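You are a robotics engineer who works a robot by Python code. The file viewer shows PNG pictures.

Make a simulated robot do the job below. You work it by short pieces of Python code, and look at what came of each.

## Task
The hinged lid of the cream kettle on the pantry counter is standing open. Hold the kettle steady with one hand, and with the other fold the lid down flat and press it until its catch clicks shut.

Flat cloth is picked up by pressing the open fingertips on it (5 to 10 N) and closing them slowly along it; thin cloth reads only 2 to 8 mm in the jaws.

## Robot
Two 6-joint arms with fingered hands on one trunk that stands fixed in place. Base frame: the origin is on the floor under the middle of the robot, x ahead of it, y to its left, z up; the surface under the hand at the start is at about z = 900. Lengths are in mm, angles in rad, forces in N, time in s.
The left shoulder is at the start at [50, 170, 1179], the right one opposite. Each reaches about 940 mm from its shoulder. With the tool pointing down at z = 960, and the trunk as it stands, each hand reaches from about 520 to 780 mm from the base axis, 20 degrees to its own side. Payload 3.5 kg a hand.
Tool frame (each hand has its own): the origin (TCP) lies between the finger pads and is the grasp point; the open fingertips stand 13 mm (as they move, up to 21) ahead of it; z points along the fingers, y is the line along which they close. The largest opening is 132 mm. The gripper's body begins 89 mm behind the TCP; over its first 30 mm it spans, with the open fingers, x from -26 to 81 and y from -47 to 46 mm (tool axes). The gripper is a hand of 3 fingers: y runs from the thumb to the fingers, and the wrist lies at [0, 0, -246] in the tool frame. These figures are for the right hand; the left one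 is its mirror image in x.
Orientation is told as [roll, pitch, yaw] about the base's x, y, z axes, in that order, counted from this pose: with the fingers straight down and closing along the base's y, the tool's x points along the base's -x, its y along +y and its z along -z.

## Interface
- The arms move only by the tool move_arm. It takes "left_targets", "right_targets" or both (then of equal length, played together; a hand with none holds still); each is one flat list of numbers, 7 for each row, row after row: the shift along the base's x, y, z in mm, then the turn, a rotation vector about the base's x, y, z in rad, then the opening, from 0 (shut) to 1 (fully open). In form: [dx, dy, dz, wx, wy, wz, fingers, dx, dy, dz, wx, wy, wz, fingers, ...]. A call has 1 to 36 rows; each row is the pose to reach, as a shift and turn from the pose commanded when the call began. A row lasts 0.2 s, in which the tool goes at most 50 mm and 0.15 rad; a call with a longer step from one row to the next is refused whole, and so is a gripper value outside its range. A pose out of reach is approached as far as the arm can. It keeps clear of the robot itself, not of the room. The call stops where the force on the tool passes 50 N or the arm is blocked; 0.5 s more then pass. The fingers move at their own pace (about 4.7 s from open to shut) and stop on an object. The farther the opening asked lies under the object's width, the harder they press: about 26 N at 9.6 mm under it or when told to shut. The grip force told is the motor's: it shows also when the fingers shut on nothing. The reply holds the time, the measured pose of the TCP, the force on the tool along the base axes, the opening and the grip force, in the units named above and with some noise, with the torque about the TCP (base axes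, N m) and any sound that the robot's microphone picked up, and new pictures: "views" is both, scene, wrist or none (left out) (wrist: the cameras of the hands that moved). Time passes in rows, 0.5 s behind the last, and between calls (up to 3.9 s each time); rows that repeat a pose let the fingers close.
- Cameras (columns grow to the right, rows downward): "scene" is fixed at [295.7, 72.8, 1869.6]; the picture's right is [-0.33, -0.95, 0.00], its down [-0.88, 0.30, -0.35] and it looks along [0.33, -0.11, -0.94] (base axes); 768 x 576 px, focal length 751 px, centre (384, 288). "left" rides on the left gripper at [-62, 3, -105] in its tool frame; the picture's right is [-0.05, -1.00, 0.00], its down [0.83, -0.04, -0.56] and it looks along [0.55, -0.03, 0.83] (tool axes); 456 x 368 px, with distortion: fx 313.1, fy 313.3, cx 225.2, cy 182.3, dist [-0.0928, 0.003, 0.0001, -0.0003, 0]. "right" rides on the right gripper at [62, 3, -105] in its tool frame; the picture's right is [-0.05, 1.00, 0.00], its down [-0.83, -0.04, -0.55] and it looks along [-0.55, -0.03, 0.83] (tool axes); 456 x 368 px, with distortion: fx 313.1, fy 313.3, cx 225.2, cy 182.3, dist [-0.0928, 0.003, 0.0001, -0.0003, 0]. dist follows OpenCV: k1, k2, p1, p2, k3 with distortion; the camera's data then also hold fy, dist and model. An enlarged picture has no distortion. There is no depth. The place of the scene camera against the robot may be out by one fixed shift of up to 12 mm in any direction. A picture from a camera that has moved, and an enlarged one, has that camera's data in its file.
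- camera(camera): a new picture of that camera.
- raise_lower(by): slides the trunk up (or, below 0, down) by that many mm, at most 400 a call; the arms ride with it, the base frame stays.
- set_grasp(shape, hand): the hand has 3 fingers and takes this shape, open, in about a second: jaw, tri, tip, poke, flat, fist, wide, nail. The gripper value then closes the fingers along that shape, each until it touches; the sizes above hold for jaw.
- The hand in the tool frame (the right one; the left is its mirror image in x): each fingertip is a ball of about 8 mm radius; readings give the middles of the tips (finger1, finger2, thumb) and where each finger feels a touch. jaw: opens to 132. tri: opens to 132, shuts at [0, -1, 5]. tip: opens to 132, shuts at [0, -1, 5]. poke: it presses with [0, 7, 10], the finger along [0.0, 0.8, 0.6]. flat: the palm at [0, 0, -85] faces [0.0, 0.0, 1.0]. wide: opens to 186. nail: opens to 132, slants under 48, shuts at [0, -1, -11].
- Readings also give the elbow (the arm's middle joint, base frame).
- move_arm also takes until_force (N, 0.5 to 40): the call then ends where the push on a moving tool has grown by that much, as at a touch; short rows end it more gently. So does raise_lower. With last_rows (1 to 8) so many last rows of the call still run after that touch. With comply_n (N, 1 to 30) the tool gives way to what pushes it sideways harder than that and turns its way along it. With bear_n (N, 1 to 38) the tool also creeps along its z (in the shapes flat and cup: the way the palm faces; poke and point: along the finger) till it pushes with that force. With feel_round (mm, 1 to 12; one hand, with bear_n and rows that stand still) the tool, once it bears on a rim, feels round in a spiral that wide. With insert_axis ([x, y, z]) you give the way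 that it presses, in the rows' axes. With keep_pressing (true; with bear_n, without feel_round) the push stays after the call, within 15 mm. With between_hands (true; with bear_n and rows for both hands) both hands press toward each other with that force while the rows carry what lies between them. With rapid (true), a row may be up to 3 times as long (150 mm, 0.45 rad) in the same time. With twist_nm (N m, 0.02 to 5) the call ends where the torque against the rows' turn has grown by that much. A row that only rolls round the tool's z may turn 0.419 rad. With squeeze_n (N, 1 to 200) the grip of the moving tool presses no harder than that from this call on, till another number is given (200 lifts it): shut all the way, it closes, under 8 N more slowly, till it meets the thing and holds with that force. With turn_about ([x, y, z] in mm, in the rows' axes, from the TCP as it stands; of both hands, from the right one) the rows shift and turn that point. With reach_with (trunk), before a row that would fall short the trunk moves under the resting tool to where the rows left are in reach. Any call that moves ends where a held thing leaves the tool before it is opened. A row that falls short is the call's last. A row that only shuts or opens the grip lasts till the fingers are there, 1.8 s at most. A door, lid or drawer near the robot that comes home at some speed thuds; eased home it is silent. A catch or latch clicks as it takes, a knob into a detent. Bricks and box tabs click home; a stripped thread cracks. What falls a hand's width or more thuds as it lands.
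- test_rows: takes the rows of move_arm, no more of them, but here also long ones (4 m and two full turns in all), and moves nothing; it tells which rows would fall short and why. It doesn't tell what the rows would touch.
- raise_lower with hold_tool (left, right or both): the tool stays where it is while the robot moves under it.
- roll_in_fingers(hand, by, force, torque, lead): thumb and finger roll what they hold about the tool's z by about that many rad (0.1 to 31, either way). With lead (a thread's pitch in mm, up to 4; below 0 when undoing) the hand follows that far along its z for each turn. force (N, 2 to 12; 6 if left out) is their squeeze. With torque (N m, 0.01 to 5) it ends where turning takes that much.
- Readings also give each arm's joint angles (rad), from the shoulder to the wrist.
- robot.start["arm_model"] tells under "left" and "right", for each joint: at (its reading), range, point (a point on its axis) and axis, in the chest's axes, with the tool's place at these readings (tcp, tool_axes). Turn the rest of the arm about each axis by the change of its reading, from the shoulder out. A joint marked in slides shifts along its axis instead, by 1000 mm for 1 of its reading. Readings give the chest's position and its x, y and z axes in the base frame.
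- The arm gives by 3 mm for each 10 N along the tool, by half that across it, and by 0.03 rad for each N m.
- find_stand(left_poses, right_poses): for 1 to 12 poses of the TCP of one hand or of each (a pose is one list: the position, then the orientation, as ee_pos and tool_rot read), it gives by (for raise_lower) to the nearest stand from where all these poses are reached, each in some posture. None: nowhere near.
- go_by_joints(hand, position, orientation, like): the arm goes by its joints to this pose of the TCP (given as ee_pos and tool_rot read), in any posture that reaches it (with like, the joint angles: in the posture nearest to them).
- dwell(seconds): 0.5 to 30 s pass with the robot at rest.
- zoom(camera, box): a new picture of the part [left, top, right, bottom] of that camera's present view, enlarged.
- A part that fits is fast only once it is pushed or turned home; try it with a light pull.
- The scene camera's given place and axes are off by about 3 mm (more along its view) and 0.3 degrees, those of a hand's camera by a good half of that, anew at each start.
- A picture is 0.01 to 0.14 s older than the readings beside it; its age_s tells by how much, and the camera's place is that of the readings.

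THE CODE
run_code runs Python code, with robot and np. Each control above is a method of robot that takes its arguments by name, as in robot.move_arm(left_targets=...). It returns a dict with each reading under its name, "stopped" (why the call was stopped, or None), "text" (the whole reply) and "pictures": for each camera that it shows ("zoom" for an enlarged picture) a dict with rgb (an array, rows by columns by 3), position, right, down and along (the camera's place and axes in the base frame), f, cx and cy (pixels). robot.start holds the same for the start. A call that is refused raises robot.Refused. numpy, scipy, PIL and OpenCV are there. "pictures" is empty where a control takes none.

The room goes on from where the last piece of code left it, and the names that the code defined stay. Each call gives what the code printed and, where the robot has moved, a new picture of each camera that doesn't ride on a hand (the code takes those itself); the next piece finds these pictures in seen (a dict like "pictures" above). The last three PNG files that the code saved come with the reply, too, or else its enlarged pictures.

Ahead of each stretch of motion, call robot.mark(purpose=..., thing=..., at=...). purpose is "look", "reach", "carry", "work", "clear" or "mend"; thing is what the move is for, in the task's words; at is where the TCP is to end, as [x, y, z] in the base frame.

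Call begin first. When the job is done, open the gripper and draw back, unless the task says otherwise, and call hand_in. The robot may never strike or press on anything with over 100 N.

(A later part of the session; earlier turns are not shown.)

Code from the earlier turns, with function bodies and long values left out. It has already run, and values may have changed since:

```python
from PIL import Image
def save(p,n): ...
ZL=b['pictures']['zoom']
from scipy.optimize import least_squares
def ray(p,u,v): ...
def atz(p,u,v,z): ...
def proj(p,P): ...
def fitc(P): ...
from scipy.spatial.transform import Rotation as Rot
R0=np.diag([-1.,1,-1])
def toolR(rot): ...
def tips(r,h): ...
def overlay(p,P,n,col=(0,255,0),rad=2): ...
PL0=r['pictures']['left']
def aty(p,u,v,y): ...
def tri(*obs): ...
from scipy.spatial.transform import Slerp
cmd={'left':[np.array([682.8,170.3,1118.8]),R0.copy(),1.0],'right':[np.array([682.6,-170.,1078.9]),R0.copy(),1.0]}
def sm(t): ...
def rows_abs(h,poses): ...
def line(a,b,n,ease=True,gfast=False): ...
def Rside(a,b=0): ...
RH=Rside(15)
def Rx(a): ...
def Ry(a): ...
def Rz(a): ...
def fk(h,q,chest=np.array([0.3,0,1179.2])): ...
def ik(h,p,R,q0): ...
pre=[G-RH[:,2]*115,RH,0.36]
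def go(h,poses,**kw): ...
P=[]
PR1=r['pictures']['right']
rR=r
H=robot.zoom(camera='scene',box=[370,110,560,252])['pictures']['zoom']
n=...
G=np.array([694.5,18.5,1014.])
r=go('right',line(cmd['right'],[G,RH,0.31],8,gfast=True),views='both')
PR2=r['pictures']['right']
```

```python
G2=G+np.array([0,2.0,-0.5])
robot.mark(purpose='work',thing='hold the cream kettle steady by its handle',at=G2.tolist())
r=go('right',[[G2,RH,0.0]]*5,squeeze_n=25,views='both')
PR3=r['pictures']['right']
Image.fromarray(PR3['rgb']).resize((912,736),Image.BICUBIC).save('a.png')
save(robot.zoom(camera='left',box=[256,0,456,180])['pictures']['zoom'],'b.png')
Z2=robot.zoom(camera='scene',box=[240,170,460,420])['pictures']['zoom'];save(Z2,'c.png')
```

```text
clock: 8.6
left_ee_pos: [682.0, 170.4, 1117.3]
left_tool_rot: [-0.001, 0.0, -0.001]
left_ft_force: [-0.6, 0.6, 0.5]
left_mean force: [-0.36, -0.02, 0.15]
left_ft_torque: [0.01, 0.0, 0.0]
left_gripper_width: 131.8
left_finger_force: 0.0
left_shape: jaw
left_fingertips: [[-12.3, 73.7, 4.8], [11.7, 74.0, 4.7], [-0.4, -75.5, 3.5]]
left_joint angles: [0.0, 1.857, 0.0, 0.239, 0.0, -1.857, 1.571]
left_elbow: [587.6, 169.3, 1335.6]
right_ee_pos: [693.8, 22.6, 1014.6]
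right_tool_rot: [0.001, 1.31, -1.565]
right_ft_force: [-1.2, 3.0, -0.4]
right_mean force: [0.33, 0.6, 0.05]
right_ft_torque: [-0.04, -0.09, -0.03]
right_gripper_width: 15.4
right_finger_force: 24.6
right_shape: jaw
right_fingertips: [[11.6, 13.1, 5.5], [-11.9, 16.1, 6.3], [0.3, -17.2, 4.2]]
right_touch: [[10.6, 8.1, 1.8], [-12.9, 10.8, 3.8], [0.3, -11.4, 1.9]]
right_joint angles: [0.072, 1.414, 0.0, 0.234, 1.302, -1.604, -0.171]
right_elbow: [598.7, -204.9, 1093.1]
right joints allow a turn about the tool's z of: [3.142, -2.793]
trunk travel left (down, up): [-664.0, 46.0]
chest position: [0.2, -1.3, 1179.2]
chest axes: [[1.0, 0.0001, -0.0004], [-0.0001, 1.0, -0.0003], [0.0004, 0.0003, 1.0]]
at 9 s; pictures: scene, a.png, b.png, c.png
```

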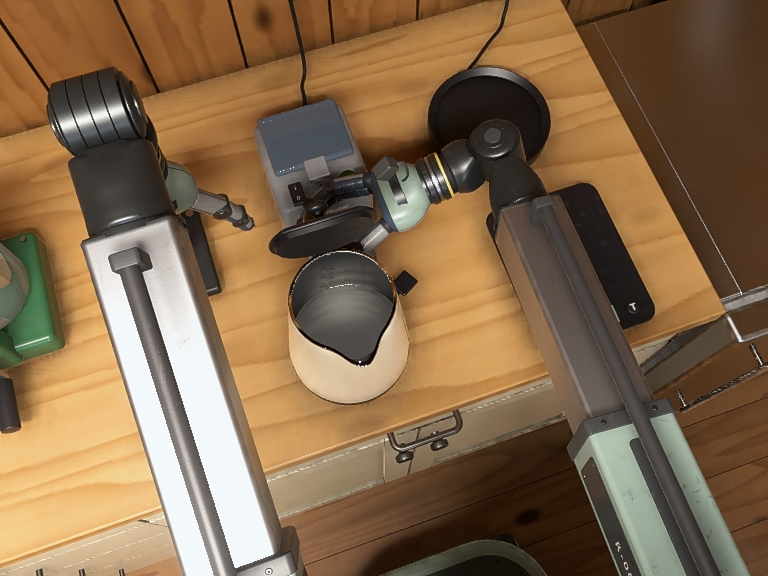

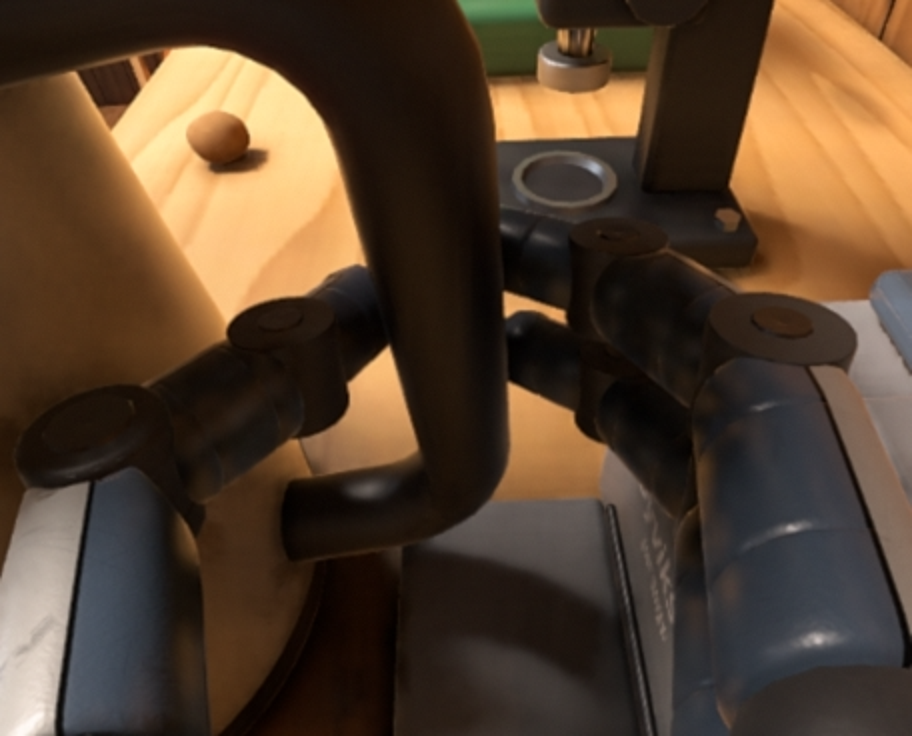

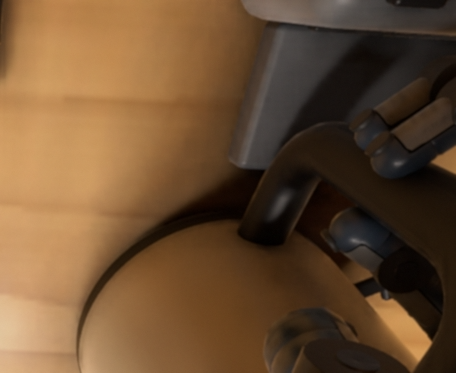

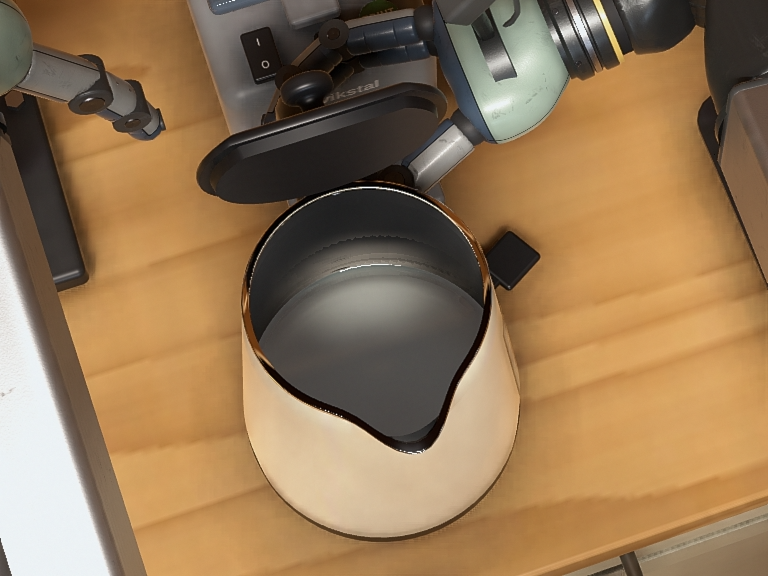

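```python
from scipy.interpolate import CubicSpline
def spline(W,n):
    W=np.array(W,float);s=np.r_[0,np.cumsum(np.linalg.norm(np.diff(W,axis=0),axis=1))];c=CubicSpline(s/s[-1],W,bc_type='natural')
    T=[0.6*i/n+0.4*sm(i/n) for i in range(1,n+1)]
    return T,[c(t) for t in T]
T,W=spline([cmd['left'][0],(668,166,1160),(662,140,1205),(668,100,1220),(677,62,1215)],16)
RL=Rx(np.radians(-8))@R0
P=[[w,Rx(np.radians(-8)*sm(t))@R0,0.0] for t,w in zip(T,W)]
print(RL.round(2))
tt=robot.test_rows(left_targets=rows_abs('left',P+[[np.array([674,20,1190]),RL,0],[np.array([535,20,1100]),RL,0]]))['text'];print(tt)
if 'every row' in tt:
    robot.mark(purpose='reach',thing='hinged lid of the kettle',at=[674,20,1190])
    r=go('left',P,views='both')
    PL1=r['pictures']['left']
    Image.fromarray(PL1['rgb']).resize((912,736),Image.BICUBIC).save('a.png')
```

```text
[[-1.    0.    0.  ]
 [ 0.    0.99 -0.14]
 [ 0.   -0.14 -0.99]]
every row is in reach
left fingertips at the last pose, as now bent (base frame): [[547.0, 92.0, 1085.0], [523.0, 92.0, 1085.0], [535.0, -55.0, 1107.0]]
clock: 13.2
left_ee_pos: [675.8, 62.5, 1212.3]
left_tool_rot: [-0.137, 0.002, 0.001]
left_ft_force: [-0.6, -0.2, 1.0]
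left_ft_torque: [0.01, 0.02, -0.01]
left_gripper_width: 48.3
left_finger_force: 0.1
left_shape: jaw
left_fingertips: [[-12.2, 10.5, 6.1], [11.6, 10.6, 6.0], [-0.2, -63.8, 4.0]]
left_joint angles: [-0.117, 1.988, 0.0, 0.271, 0.147, -1.97, 1.747]
left_elbow: [587.0, 107.6, 1419.2]
right_ee_pos: [693.5, 21.2, 1012.8]
right_tool_rot: [0.003, 1.31, -1.562]
right_ft_force: [-0.2, 1.2, 0.9]
right_ft_torque: [-0.06, -0.07, -0.02]
right_gripper_width: 16.0
right_finger_force: 24.8
right_shape: jaw
right_fingertips: [[11.8, 12.4, 4.8], [-11.6, 16.0, 4.7], [0.3, -17.2, 4.2]]
right_touch: [[9.8, 8.2, 1.4], [-11.9, 11.8, 3.7], [0.2, -11.9, 2.4]]
right_joint angles: [0.073, 1.415, 0.0, 0.234, 1.302, -1.602, -0.173]
right_elbow: [594.9, -211.7, 1091.8]
left joints allow a turn about the tool's z of: [4.712, -1.222]
trunk travel left (down, up): [-664.0, 46.0]
chest position: [0.3, -1.5, 1179.2]
chest axes: [[1.0, 0.0, -0.0004], [0.0, 1.0, -0.0001], [0.0004, 0.0001, 1.0]]
at 14 s; pictures: scene, a.png
```

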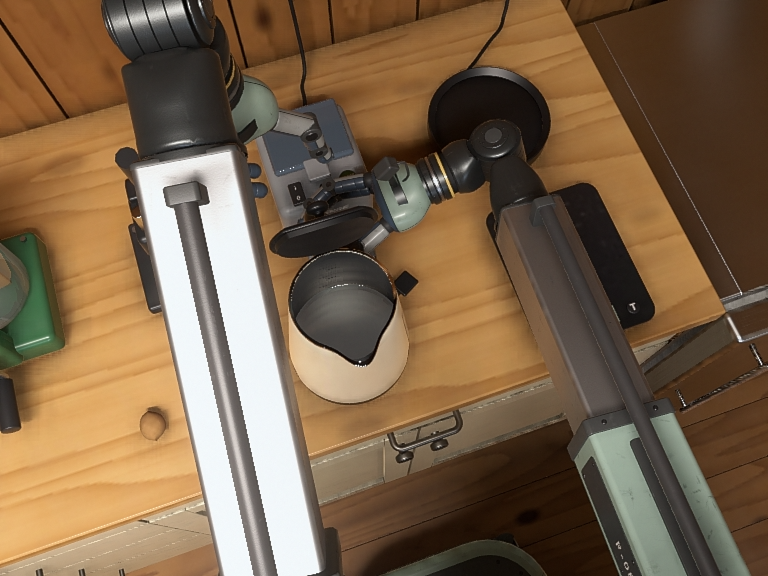

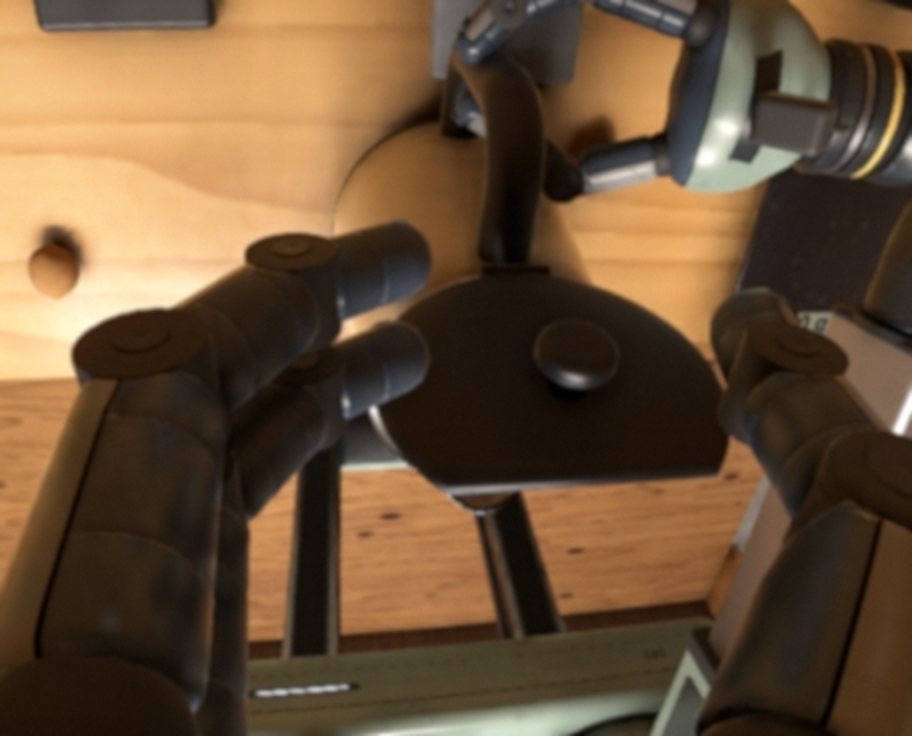

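```python
rr=robot.camera(camera='left');print(rr.keys());PL2=rr['pictures']['left']
Image.fromarray(PL2['rgb']).resize((912,736),Image.BICUBIC).save('a.png')
ZL3=robot.zoom(camera='left',box=[170,110,380,280])['pictures']['zoom']
g=(255*(ZL3['rgb']/255.)**0.55).astype(np.uint8)
Image.fromarray(g).resize((912,746),Image.BICUBIC).save('b.png')
Z3=robot.zoom(camera='scene',box=[255,175,395,295])['pictures']['zoom'];save(Z3,'c.png')
```

```text
dict_keys(['stopped', 'text', 'taken', 'pictures'])
at 16 s; pictures: a.png, b.png, c.png
```

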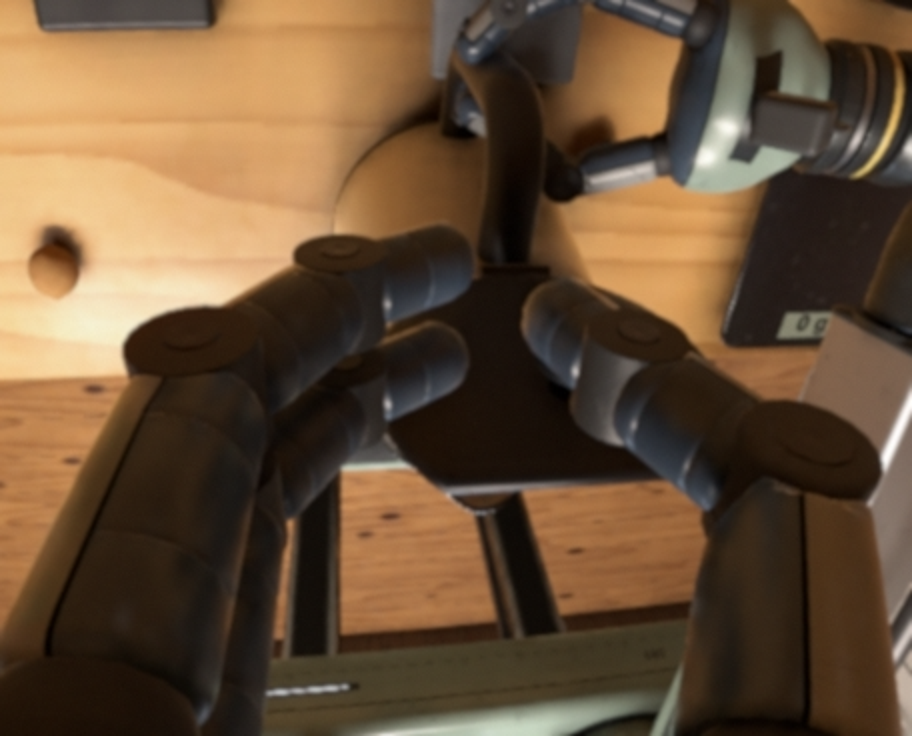

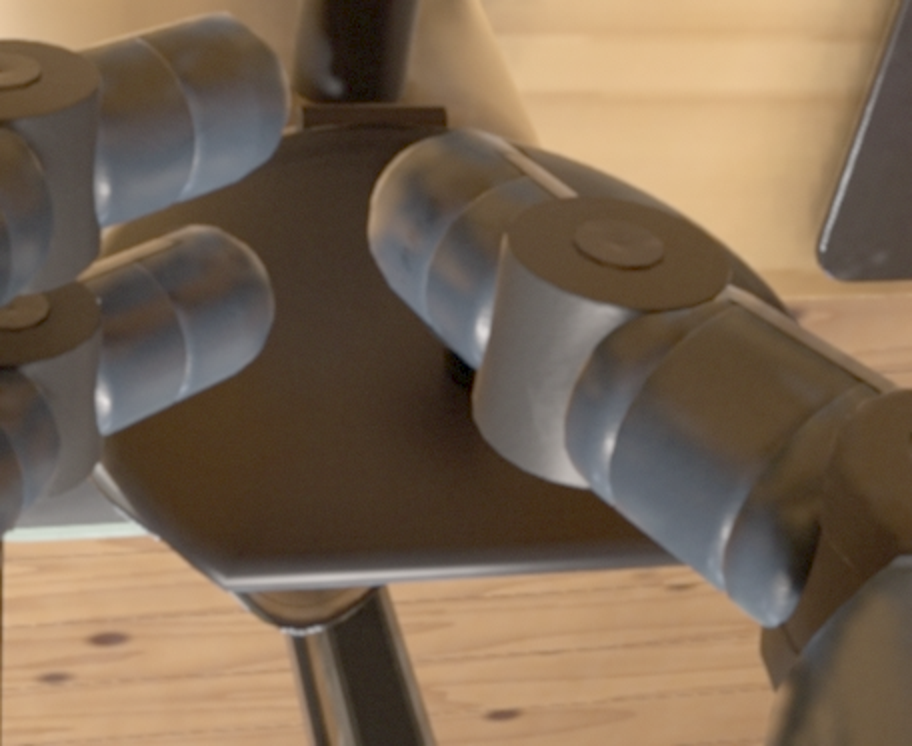

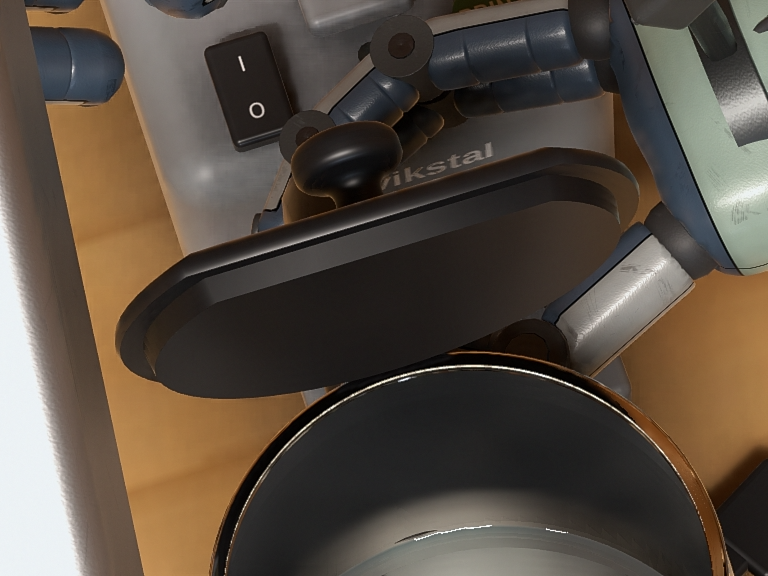

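```python
def sh(p,d=(-4.2,-6.0,0)):
    q=dict(p);q['position']=p['position']+np.array(d);return q
Zs=sh(Z3)
print('cornerL',tri((Zs,190,254),(PL1,444/2,490/2)))
print('cornerR',tri((Zs,548,149),(PL1,719/2,472/2)))
print('knob',tri((Zs,347,158),(PL1,577/2,354/2)))
print('hinge',tri((Zs,395,365),(PL1,516/2,270/2)),aty(PL1,516/2,270/2,17.5))
print('spout',tri((sh(Z2),415,452),(PL1,483/2,514/2)),aty(PL1,483/2,514/2,19.5))
print('edge mid',aty(PL1,585/2,481/2,17.5))
print('knob r',42/2/313*np.linalg.norm(PL1['position']-np.array([660,17,1145])))
Rl=toolR(r['left_tool_rot']);pl=np.array(r['left_ee_pos'])
def attoolx(p,u,v,x):
    o,d=ray(p,u,v);o=Rl.T@(o-pl);d=Rl.T@d;return (o+d*(x-o[0])/d[0]).round(1)
print('f1',attoolx(PL2,437/2,262/2,-12),'f2',attoolx(PL2,433/2,358/2,12),'th',attoolx(PL2,560/2,318/2,0))
print('f1 dip',attoolx(PL2,338/2,252/2,-22),'f1 pip',attoolx(PL2,190/2,340/2,-23),'th ip',attoolx(PL2,638/2,334/2,-11),attoolx(PL2,808/2,447/2,-12))
```

```text
cornerL (array([ 620.3,   58.6, 1202.3]), [2.1, 2.1])
cornerR (array([ 619.4,  -19.5, 1201.7]), [0.7, 0.7])
knob (array([ 644.1,   19. , 1175.7]), [1.1, 1.1])
hinge (array([ 631. ,   17.7, 1093.4]), [0.2, 0.2]) [ 630.30110009   17.5        1092.0579094 ]
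spout (array([ 491.1,   20.7, 1095. ]), [0.5, 0.5]) [ 488.5439957   19.5       1092.7264442]
edge mid [ 611.10508209   17.5        1193.37097265]
knob r 13.428303868796704
f1 [-12.    3.9   3.3] f2 [12.   3.9  6.4] th [  0.  -21.9   5.2]
f1 dip [-22.   19.4 -16.6] f1 pip [-23.   32.4 -45.5] th ip [-11.  -29.8 -18.8] [-12.  -45.4 -47.5]
at 16 s; pictures: none, as the robot has not moved
```

```python
Hh=np.array([631,18,1093.])
def lidpose(th,gap=0):
    t=np.radians(th);u=np.array([-np.cos(t),0,np.sin(t)]);nn=np.array([np.sin(t),0,np.cos(t)])
    K=Hh+79*u+27*nn
    p=K+(8+gap)*nn+np.array([12*min(1,np.sin(t)*1.3),0,5.5]);p[1]=15.5-3.5*np.sin(t)
    return [p,Rx(np.radians(-8*th/84))@R0,0.0]
T,W=spline([cmd['left'][0],(681,35,1192),(680,17,1182),lidpose(84,4)[0]],6)
P=[[w,RL,0.0] for w in W]+[lidpose(t) for t in np.linspace(82,40,11)]
for p in P: print(p[0].round(1))
tt=robot.test_rows(left_targets=rows_abs('left',P+[lidpose(t) for t in (30,20,10,0,-8)]))['text'];print(tt)
if 'every row' in tt:
    robot.mark(purpose='work',thing='hinged lid of the kettle: fold it down',at=lidpose(0)[0].tolist())
    r=go('left',P,views='both',until_force=12)
    PL3=r['pictures']['left']
    def big(p,n,gam=0.7): Image.fromarray((255*(p['rgb']/255.)**gam).astype(np.uint8)).resize((912,736),Image.BICUBIC).save(n)
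    big(PL3,'a.png')
    save(robot.zoom(camera='scene',box=[240,170,460,420])['pictures']['zoom'],'b.png')
```

```text
[ 677.7   56.2 1209.5]
[ 678.7   48.2 1202.3]
[ 680.4   38.  1194.2]
[ 682.4   26.5 1186.5]
[ 680.1   17.1 1182. ]
[ 673.5   12.  1181.1]
[ 666.7   12.  1181.6]
[ 660.5   12.1 1183.1]
[ 654.3   12.1 1184.2]
[ 648.    12.2 1184.8]
[ 641.6   12.3 1184.9]
[ 635.3   12.4 1184.6]
[ 629.    12.6 1183.8]
[ 622.8   12.7 1182.5]
[ 616.4   12.9 1180.8]
[ 609.6   13.1 1178.7]
[ 603.    13.3 1176.1]
every row is in reach
left fingertips at the last pose, as now bent (base frame): [[557.0, 20.0, 1118.0], [533.0, 20.0, 1118.0], [545.0, -4.0, 1118.0]]
clock: 21.5
left_ee_pos: [601.3, 14.2, 1174.8]
left_tool_rot: [-0.07, -0.004, 0.002]
left_ft_force: [0.1, 0.3, -0.3]
left_ft_torque: [-0.01, -0.02, -0.01]
left_gripper_width: 0.0
left_finger_force: 3.3
left_shape: jaw
left_fingertips: [[-11.7, 1.6, 3.8], [12.5, 1.7, 4.3], [-0.1, -5.8, 3.6]]
left_joint angles: [-0.248, 1.976, 0.0, 0.199, 0.072, -1.953, 1.848]
left_elbow: [513.5, 52.0, 1385.5]
right_ee_pos: [693.5, 21.1, 1012.8]
right_tool_rot: [0.006, 1.311, -1.562]
right_ft_force: [0.0, 1.9, -0.3]
right_ft_torque: [-0.02, -0.05, -0.04]
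right_gripper_width: 15.9
right_finger_force: 25.4
right_shape: jaw
right_fingertips: [[11.8, 12.4, 4.8], [-11.6, 16.0, 4.7], [0.3, -17.2, 4.2]]
right_touch: [[9.8, 7.6, 2.0], [-11.7, 11.2, 3.6], [-0.3, -12.1, 1.6]]
right_joint angles: [0.073, 1.415, 0.0, 0.234, 1.302, -1.602, -0.173]
right_elbow: [594.9, -211.7, 1091.8]
left joints allow a turn about the tool's z of: [4.712, -1.047]
trunk travel left (down, up): [-664.0, 46.0]
chest position: [0.2, -1.6, 1179.2]
chest axes: [[1.0, 0.0, -0.0003], [0.0, 1.0, 0.0], [0.0003, 0.0, 1.0]]
heard: click
at 22 s; pictures: scene, a.png, b.png
```

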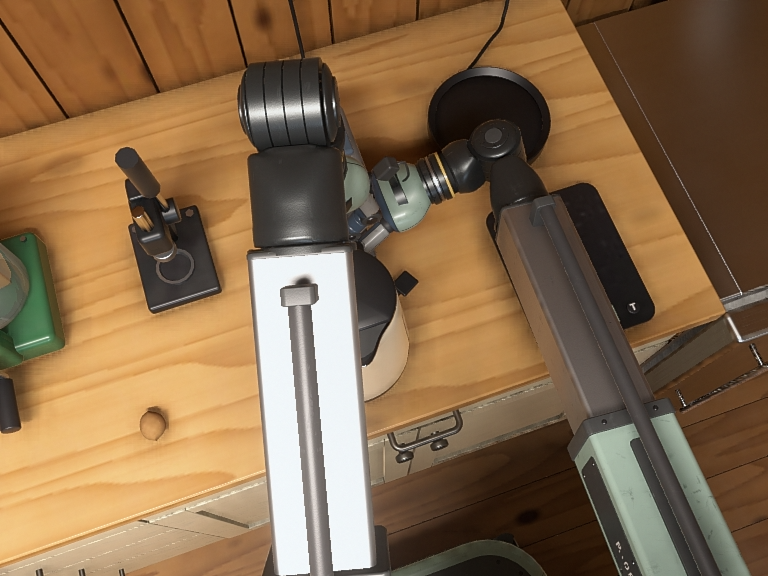

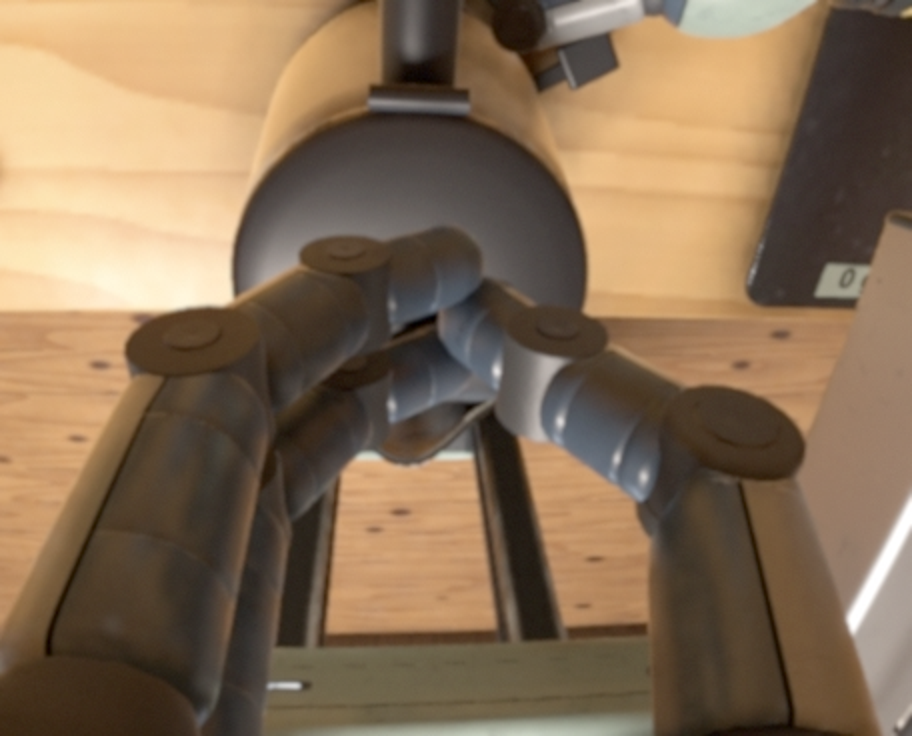

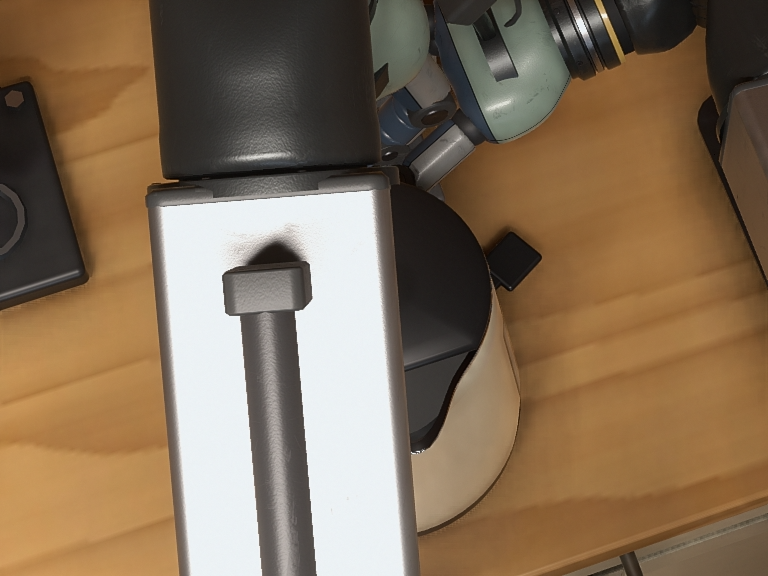

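```python
Z4=robot.zoom(camera='scene',box=[320,260,448,356])['pictures']['zoom'];save(Z4,'b.png')
for zz in (1095,1100,1105,1110,1120): print(zz,atz(sh(Z2),473,350,zz).round(1),np.linalg.norm((atz(sh(Z2),473,350,zz)-Hh)[[0,2]]).round(1))
print('hinge',tri((PL3,419/2,99/2),(PL1,516/2,270/2)),aty(PL3,419/2,99/2,17.7),atz(PL3,419/2,99/2,1093))
pts=[(235,270),(245,210),(285,152),(350,118),(490,124),(550,170),(580,230),(586,280)]
for zz in (1088,1093,1098): print(fitc([atz(PL3,u/2,v/2,zz) for u,v in pts]))
print(proj(PL3,[[550,19,1115]])*2)
```

```text
1095 [ 528.9  -20.2 1095. ] 102.1
1100 [ 527.4  -19.7 1100. ] 103.9
1105 [ 525.8  -19.1 1105. ] 105.8
1110 [ 524.3  -18.5 1110. ] 108.0
1120 [ 521.2  -17.4 1120. ] 113.0
hinge (array([ 628.5,   17.3, 1089.4]), [0.8, 0.8]) [ 626.99896487   17.7        1083.74401917] [ 628.68400742   18.00122795 1093.        ]
(array([565.7,  18.2,  59.8]), np.float64(0.5))
(array([568.2,  18.4,  58.3]), np.float64(0.5))
(array([570.7,  18.5,  56.7]), np.float64(0.5))
[[410.89685173 371.65225638]]
at 22 s; pictures: b.png
```

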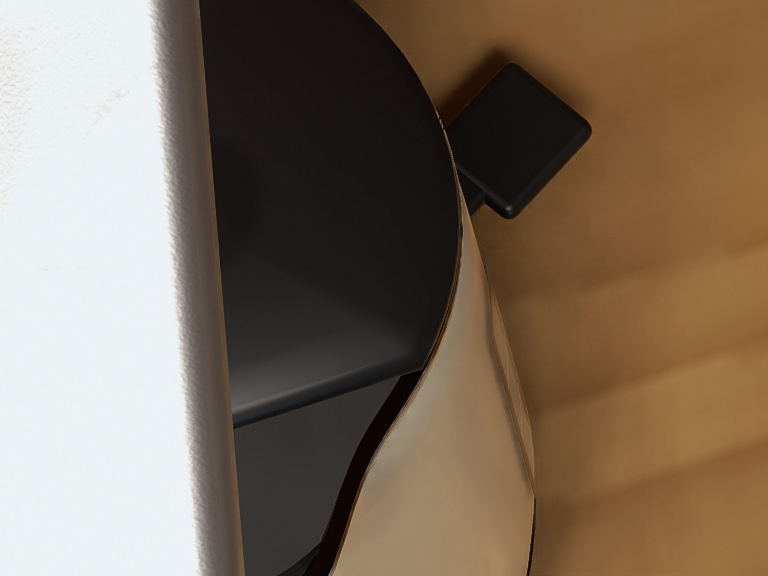

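```python
robot.mark(purpose='work',thing='hinged lid of the kettle: press until its catch is shut',at=[550,21.5,1124])
T,W=spline([cmd['left'][0],(572,18,1166),(554,21,1151),(550,21.5,1141)],6)
Rs=Slerp([0,1],Rot.from_matrix([cmd['left'][1],R0]))
P=[[w,Rs(min(t,1)).as_matrix(),0.0] for t,w in zip(T,W)]+[[np.array([550,21.5,zz]),R0,0.0] for zz in np.arange(1139,1104,-1.7)]
r=go('left',P,views='both',until_force=16)
PL4=r['pictures']['left'];big(PL4,'a.png')
Z5=robot.zoom(camera='scene',box=[320,260,448,356])['pictures']['zoom'];save(Z5,'b.png')
```

```text
clock: 26.3
left_ee_pos: [550.4, 21.7, 1138.4]
left_tool_rot: [0.0, -0.004, 0.003]
left_ft_force: [1.6, -0.4, 1.5]
left_ft_torque: [0.0, -0.03, -0.01]
left_gripper_width: 0.0
left_finger_force: 25.9
left_shape: jaw
left_fingertips: [[-12.1, -0.8, 3.4], [11.8, -1.3, 2.9], [-0.3, -1.1, 1.2]]
left_joint angles: [-0.29, 1.948, 0.0, 0.14, -0.002, -1.944, 1.862]
left_elbow: [461.3, 47.7, 1348.2]
right_ee_pos: [693.4, 21.1, 1012.8]
right_tool_rot: [0.008, 1.313, -1.56]
right_ft_force: [-0.3, 0.9, 1.0]
right_ft_torque: [-0.02, -0.1, -0.02]
right_gripper_width: 15.9
right_finger_force: 25.0
right_shape: jaw
right_fingertips: [[12.5, 13.1, 5.5], [-11.6, 16.0, 4.7], [0.3, -17.2, 4.2]]
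right_touch: [[9.7, 7.7, 1.5], [-12.1, 10.2, 3.9], [0.0, -12.7, 1.9]]
right_joint angles: [0.073, 1.414, 0.0, 0.234, 1.302, -1.602, -0.173]
right_elbow: [594.9, -211.7, 1091.8]
left joints allow a turn about the tool's z of: [4.712, -1.047]
trunk travel left (down, up): [-665.0, 45.0]
chest position: [0.0, -1.7, 1179.0]
chest axes: [[1.0, 0.0, -0.0002], [0.0, 1.0, 0.0001], [0.0002, -0.0001, 1.0]]
stopped in row 14 (left hand): the force on the tool changed by as much as was asked; the commanded pose now lies on the row's line, as far along as the tool got
at 26 s; pictures: scene, a.png, b.png
```

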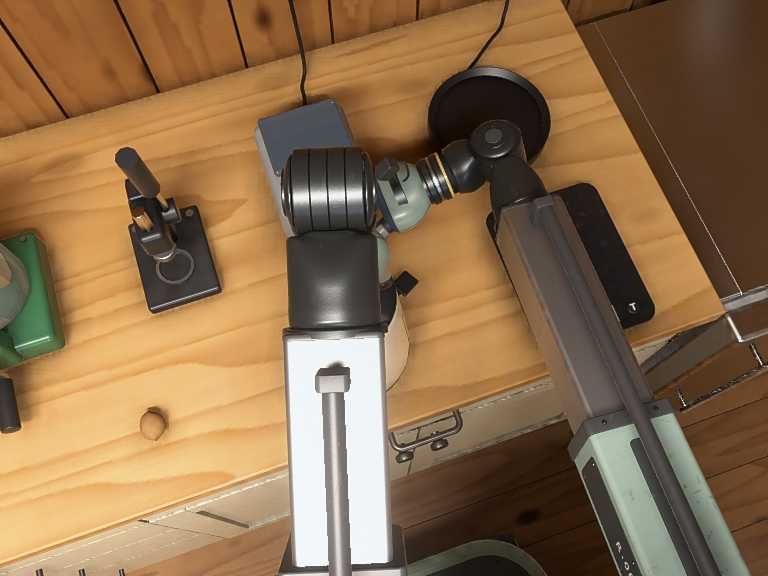

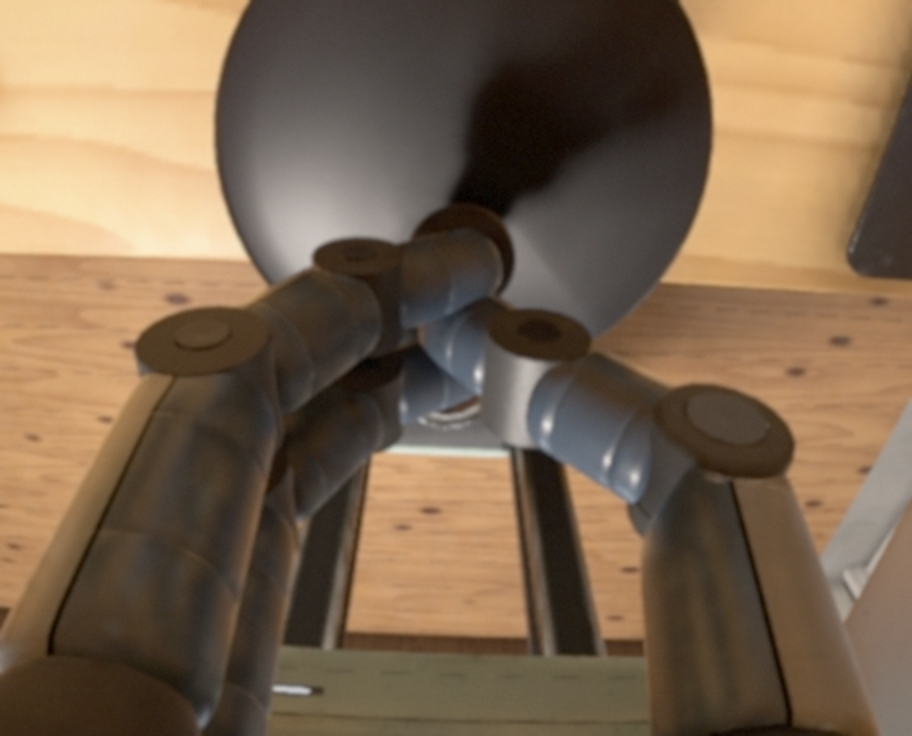

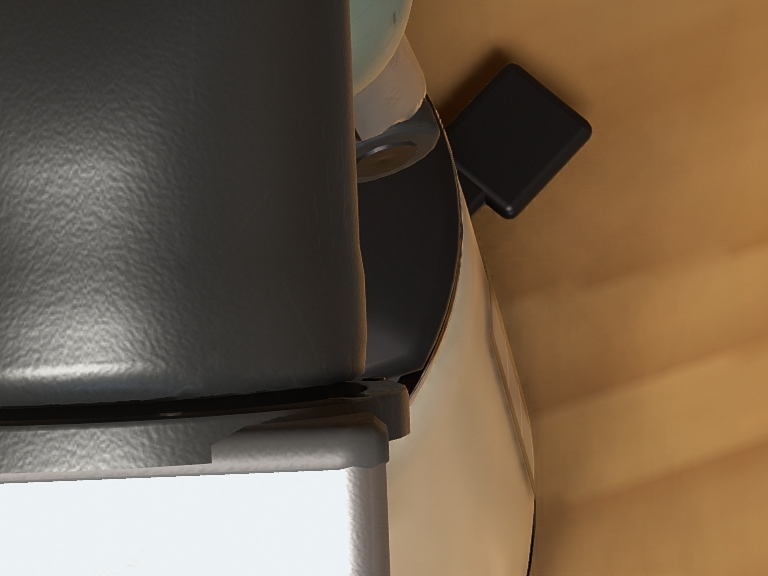

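```python
from scipy.ndimage import map_coordinates,gaussian_filter
def circ(c,rad,tilt,ph):
    t=np.radians(tilt);u=np.array([-np.cos(t),0,np.sin(t)]);v=np.array([0,1.,0])
    return np.array(c)+rad*(np.outer(np.cos(ph),u)+np.outer(np.sin(ph),v))
def refine(p,pts,cen,w=4):
    im=gaussian_filter(p['rgb'][...,0].astype(float),0.6);out=[]
    for q in np.array(pts,float):
        d=q-cen;d/=np.linalg.norm(d);s=np.arange(-w,w+.01,.1)
        v=map_coordinates(im,[q[1]+s*d[1],q[0]+s*d[0]],order=3);g=np.gradient(v);out.append(q+d*s[np.argmax(g)])
    return np.array(out)
e3=refine(PL3,np.array([(235,285),(234,255),(245,210),(262,178),(285,152),(315,131),(350,118),(490,124),(522,143),(550,170),(568,198),(580,230),(586,270),(584,298)])/2,np.array([205,135.]))
e4=refine(PL4,np.array([(246,8),(228,45),(217,95),(216,145),(224,195),(243,245),(262,278),(684,10),(700,50),(711,100),(711,150),(701,200),(682,250),(660,282),(630,312),(600,334)])/2,np.array([232,65.]))
ph=np.linspace(0,2*np.pi,3000)
def res(q,obs):
    o=[]
    for p,e in obs:
        c=proj(p,circ(q[:3],q[3],q[4],ph));cen=c.mean(0)
        for x in e:
            i=np.argmin(np.linalg.norm(c-x,axis=1));t=c[(i+2)%len(c)]-c[i-2];t/=np.linalg.norm(t)
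            o.append(t[0]*(x-c[i])[1]-t[1]*(x-c[i])[0])
    return np.array(o)
for obs in ([(PL3,e3)],[(PL4,e4)],[(PL3,e3),(PL4,e4)]):
    s=least_squares(lambda q:np.r_[res(q,obs),(q[3]-59)*1.0],[572,18,1092,59,0],diff_step=None,x_scale=1)
    print(s.x.round(1),np.sqrt((s.fun**2).mean()).round(2),(np.sqrt(np.diag(np.linalg.inv(s.jac.T@s.jac)))*0.3).round(1))
d=np.abs(Z5['rgb'].astype(int)-Z4['rgb']).clip(0,60)*4
Image.fromarray(np.hstack([Z4['rgb'][200:450,330:500],Z5['rgb'][200:450,330:500],d[200:450,330:500].astype(np.uint8)])).resize((1020,500)).save('a.png')
```

```text
[5.6760e+02 1.8800e+01 1.0936e+03 5.9000e+01 9.0000e-01] 0.38 [0.5 0.1 1.  0.3 1.1]
[ 568.3   19.6 1095.8   59.    -1.1] 0.15 [0.4 0.  0.8 0.3 0.7]
[ 5.6920e+02  1.9400e+01  1.0976e+03  5.8100e+01 -1.0000e-01] 0.7 [0.2 0.  0.4 0.2 0.3]
at 26 s; pictures: a.png
```

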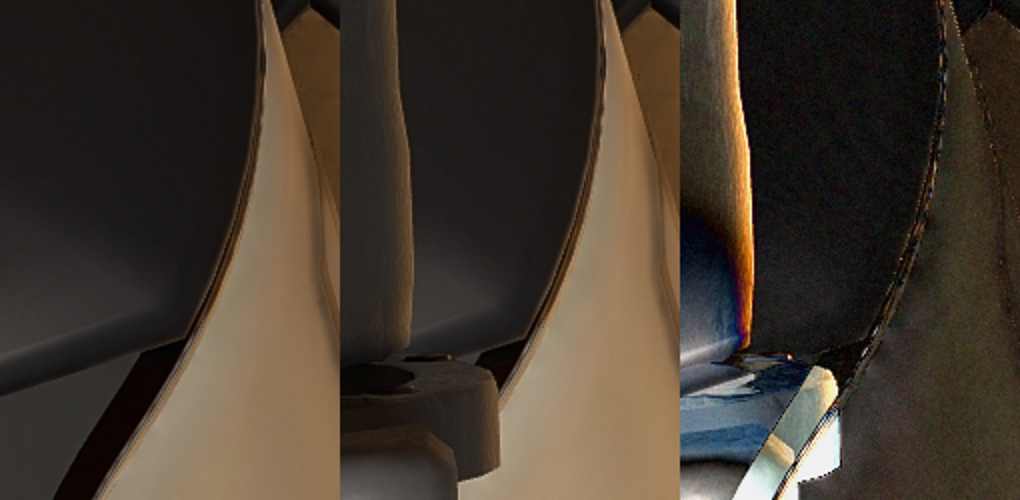

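```python
robot.mark(purpose='work',thing='hinged lid of the kettle: press until its catch is shut',at=[550,21.5,1135])
r=robot.move_arm(left_targets=[0,0,0,0,0,0,0]*6,bear_n=32,views='both');print(r['text'])
PL5=r['pictures']['left'];big(PL5,'a.png')
Z6=robot.zoom(camera='scene',box=[320,260,448,356])['pictures']['zoom']
Image.fromarray(np.hstack([q['rgb'][200:450,330:500] for q in (Z4,Z5,Z6)])).resize((1020,500)).save('b.png')
```

```text
clock: 27.7
left_ee_pos: [549.0, 19.9, 1137.1]
left_tool_rot: [-0.004, -0.014, 0.001]
left_ft_force: [0.9, -1.7, 29.3]
left_mean force: [0.57, -0.51, 22.75]
left_ft_torque: [-0.08, -0.15, 0.04]
left_gripper_width: 0.0
left_finger_force: 25.6
left_shape: jaw
left_fingertips: [[-12.2, -2.2, 0.9], [11.8, -1.3, 2.9], [0.0, -1.1, 0.2]]
left_touch: [-, -, [-0.5, -0.2, 4.5]]
left_joint angles: [-0.29, 1.944, 0.0, 0.138, 0.0, -1.93, 1.862]
left_elbow: [456.5, 47.0, 1342.3]
right_ee_pos: [693.1, 21.0, 1012.8]
right_tool_rot: [0.018, 1.31, -1.553]
right_ft_force: [2.2, 1.2, 0.2]
right_mean force: [1.68, 0.44, -0.13]
right_ft_torque: [-0.04, -0.11, -0.05]
right_gripper_width: 15.5
right_finger_force: 25.5
right_shape: jaw
right_fingertips: [[12.5, 13.1, 5.5], [-11.6, 16.0, 4.7], [0.3, -17.2, 4.2]]
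right_touch: [[9.4, 8.1, 2.6], [-11.8, 11.5, 4.1], [0.0, -11.0, 2.6]]
right_joint angles: [0.073, 1.414, 0.0, 0.236, 1.302, -1.6, -0.175]
right_elbow: [597.3, -210.3, 1091.2]
left joints allow a turn about the tool's z of: [4.712, -1.047]
trunk travel left (down, up): [-665.0, 45.0]
chest position: [-1.5, 0.1, 1179.0]
chest axes: [[1.0, 0.0, 0.001], [0.0, 1.0, 0.0003], [-0.001, -0.0003, 1.0]]
at 28 s; pictures: scene, a.png, b.png
```

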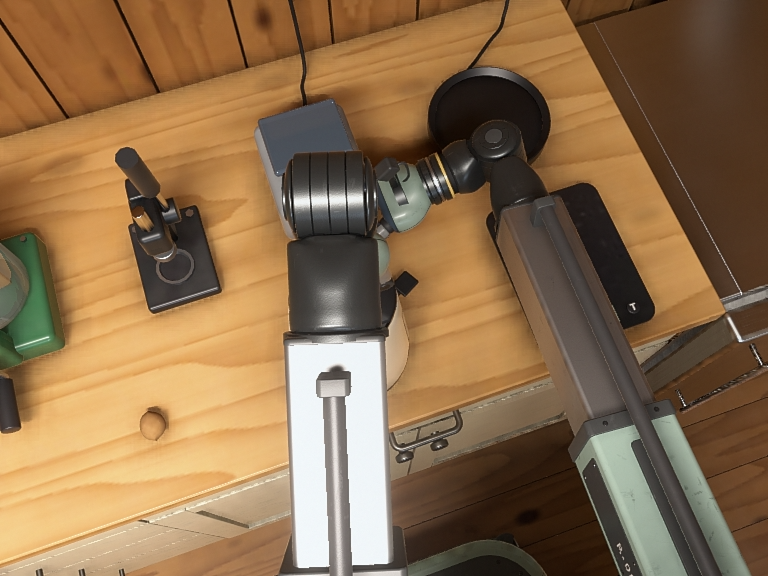

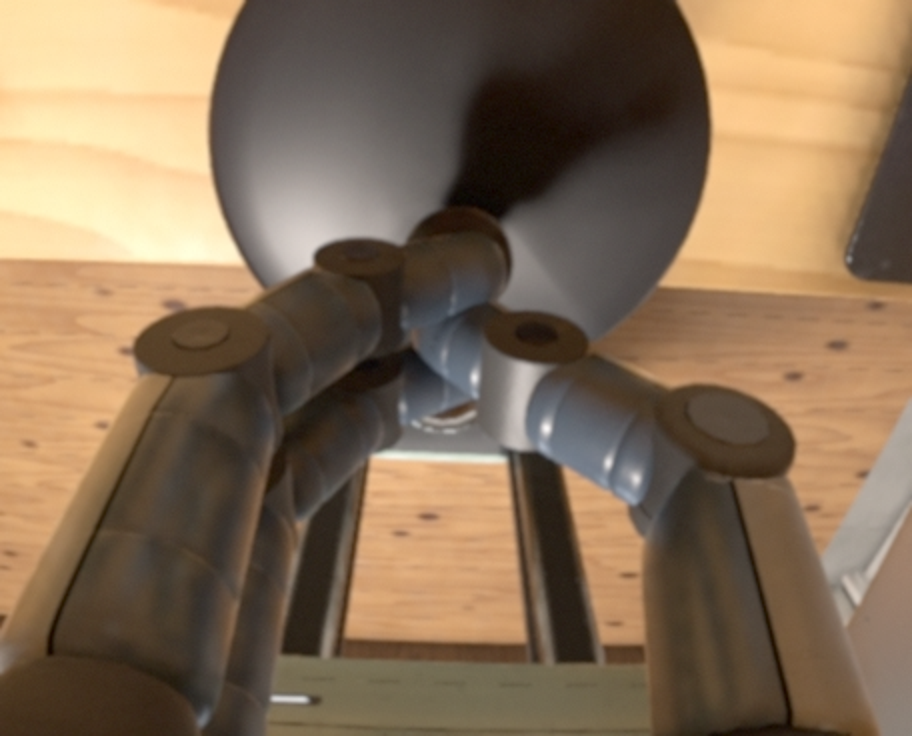

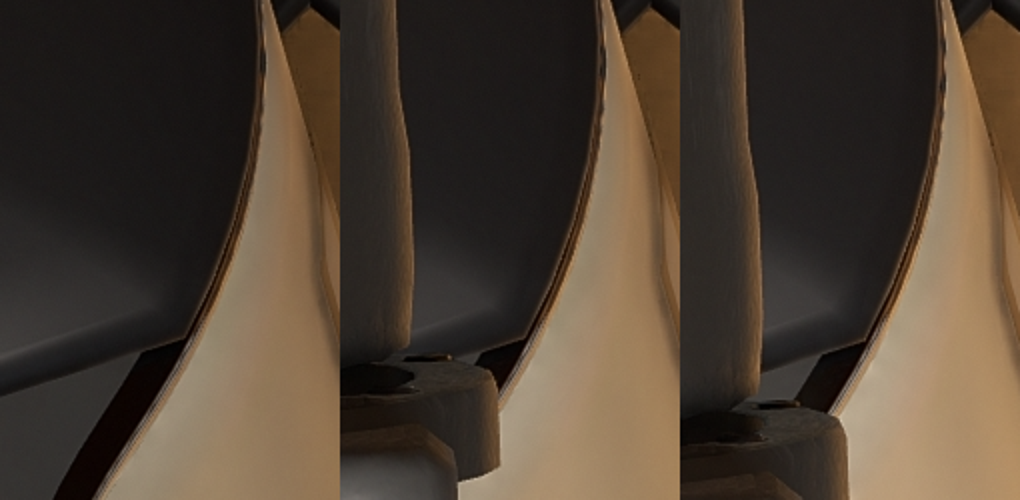

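```python
cmd['left']=[np.array([550,21.5,1136.]),R0,0.0]
T,W=spline([cmd['left'][0],(553,26,1156),(566,65,1168),(588,145,1168)],10)
P=[[w,R0,0.0 if i<2 else 1.0] for i,w in enumerate(W)]
for p in P: print(p[0].round())
tt=robot.test_rows(left_targets=rows_abs('left',P))['text'];print(tt)
if 'every row' in tt:
    robot.mark(purpose='clear',thing='hinged lid of the kettle',at=[588,145,1168])
    r=go('left',P,views='both')
    PL6=r['pictures']['left'];big(PL6,'a.png')
    Z7=robot.zoom(camera='scene',box=[260,230,440,410])['pictures']['zoom'];save(Z7,'b.png')
    print('lever',tri((sh(r['pictures']['scene']),126,157),(PL0,65,30)))
```

```text
[ 551.   23. 1147.]
[ 554.   27. 1158.]
[ 558.   39. 1165.]
[ 563.   56. 1168.]
[ 569.   75. 1168.]
[ 574.   93. 1169.]
[ 579.  109. 1169.]
[ 582.  124. 1168.]
[ 586.  136. 1168.]
[ 588.  145. 1168.]
every row is in reach
left fingertips at the last pose, as now bent (base frame): [[600.0, 143.0, 1155.0], [576.0, 144.0, 1153.0], [588.0, 144.0, 1156.0]]
clock: 30.2
left_ee_pos: [587.4, 146.0, 1157.1]
left_tool_rot: [-0.001, 0.001, 0.002]
left_ft_force: [0.4, -0.5, 0.1]
left_ft_torque: [-0.01, -0.05, 0.01]
left_gripper_width: 131.5
left_finger_force: 0.0
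left_shape: jaw
left_fingertips: [[-11.6, 73.8, 5.8], [11.7, 73.6, 5.1], [0.2, -74.7, 3.4]]
left_joint angles: [-0.045, 1.965, 0.0, 0.162, 0.002, -1.965, 1.618]
left_elbow: [495.8, 151.7, 1365.2]
right_ee_pos: [693.4, 21.1, 1012.8]
right_tool_rot: [0.009, 1.311, -1.557]
right_ft_force: [-1.3, -0.2, 0.0]
right_ft_torque: [0.01, -0.11, -0.04]
right_gripper_width: 15.5
right_finger_force: 25.2
right_shape: jaw
right_fingertips: [[12.3, 12.1, 4.9], [-11.6, 16.0, 4.7], [0.3, -17.2, 4.2]]
right_touch: [[9.8, 7.5, 2.1], [-11.3, 10.4, 4.4], [-0.6, -11.4, 2.2]]
right_joint angles: [0.073, 1.414, 0.0, 0.234, 1.302, -1.602, -0.173]
right_elbow: [594.3, -206.8, 1093.1]
left joints allow a turn about the tool's z of: [4.538, -1.396]
trunk travel left (down, up): [-665.0, 45.0]
chest position: [0.1, -0.6, 1178.6]
chest axes: [[1.0, 0.0, -0.0002], [0.0, 1.0, 0.0], [0.0002, 0.0, 1.0]]
lever (array([ 742.6,  182.5, 1209.6]), [3.0, 3.0])
at 30 s; pictures: scene, a.png, b.png
```

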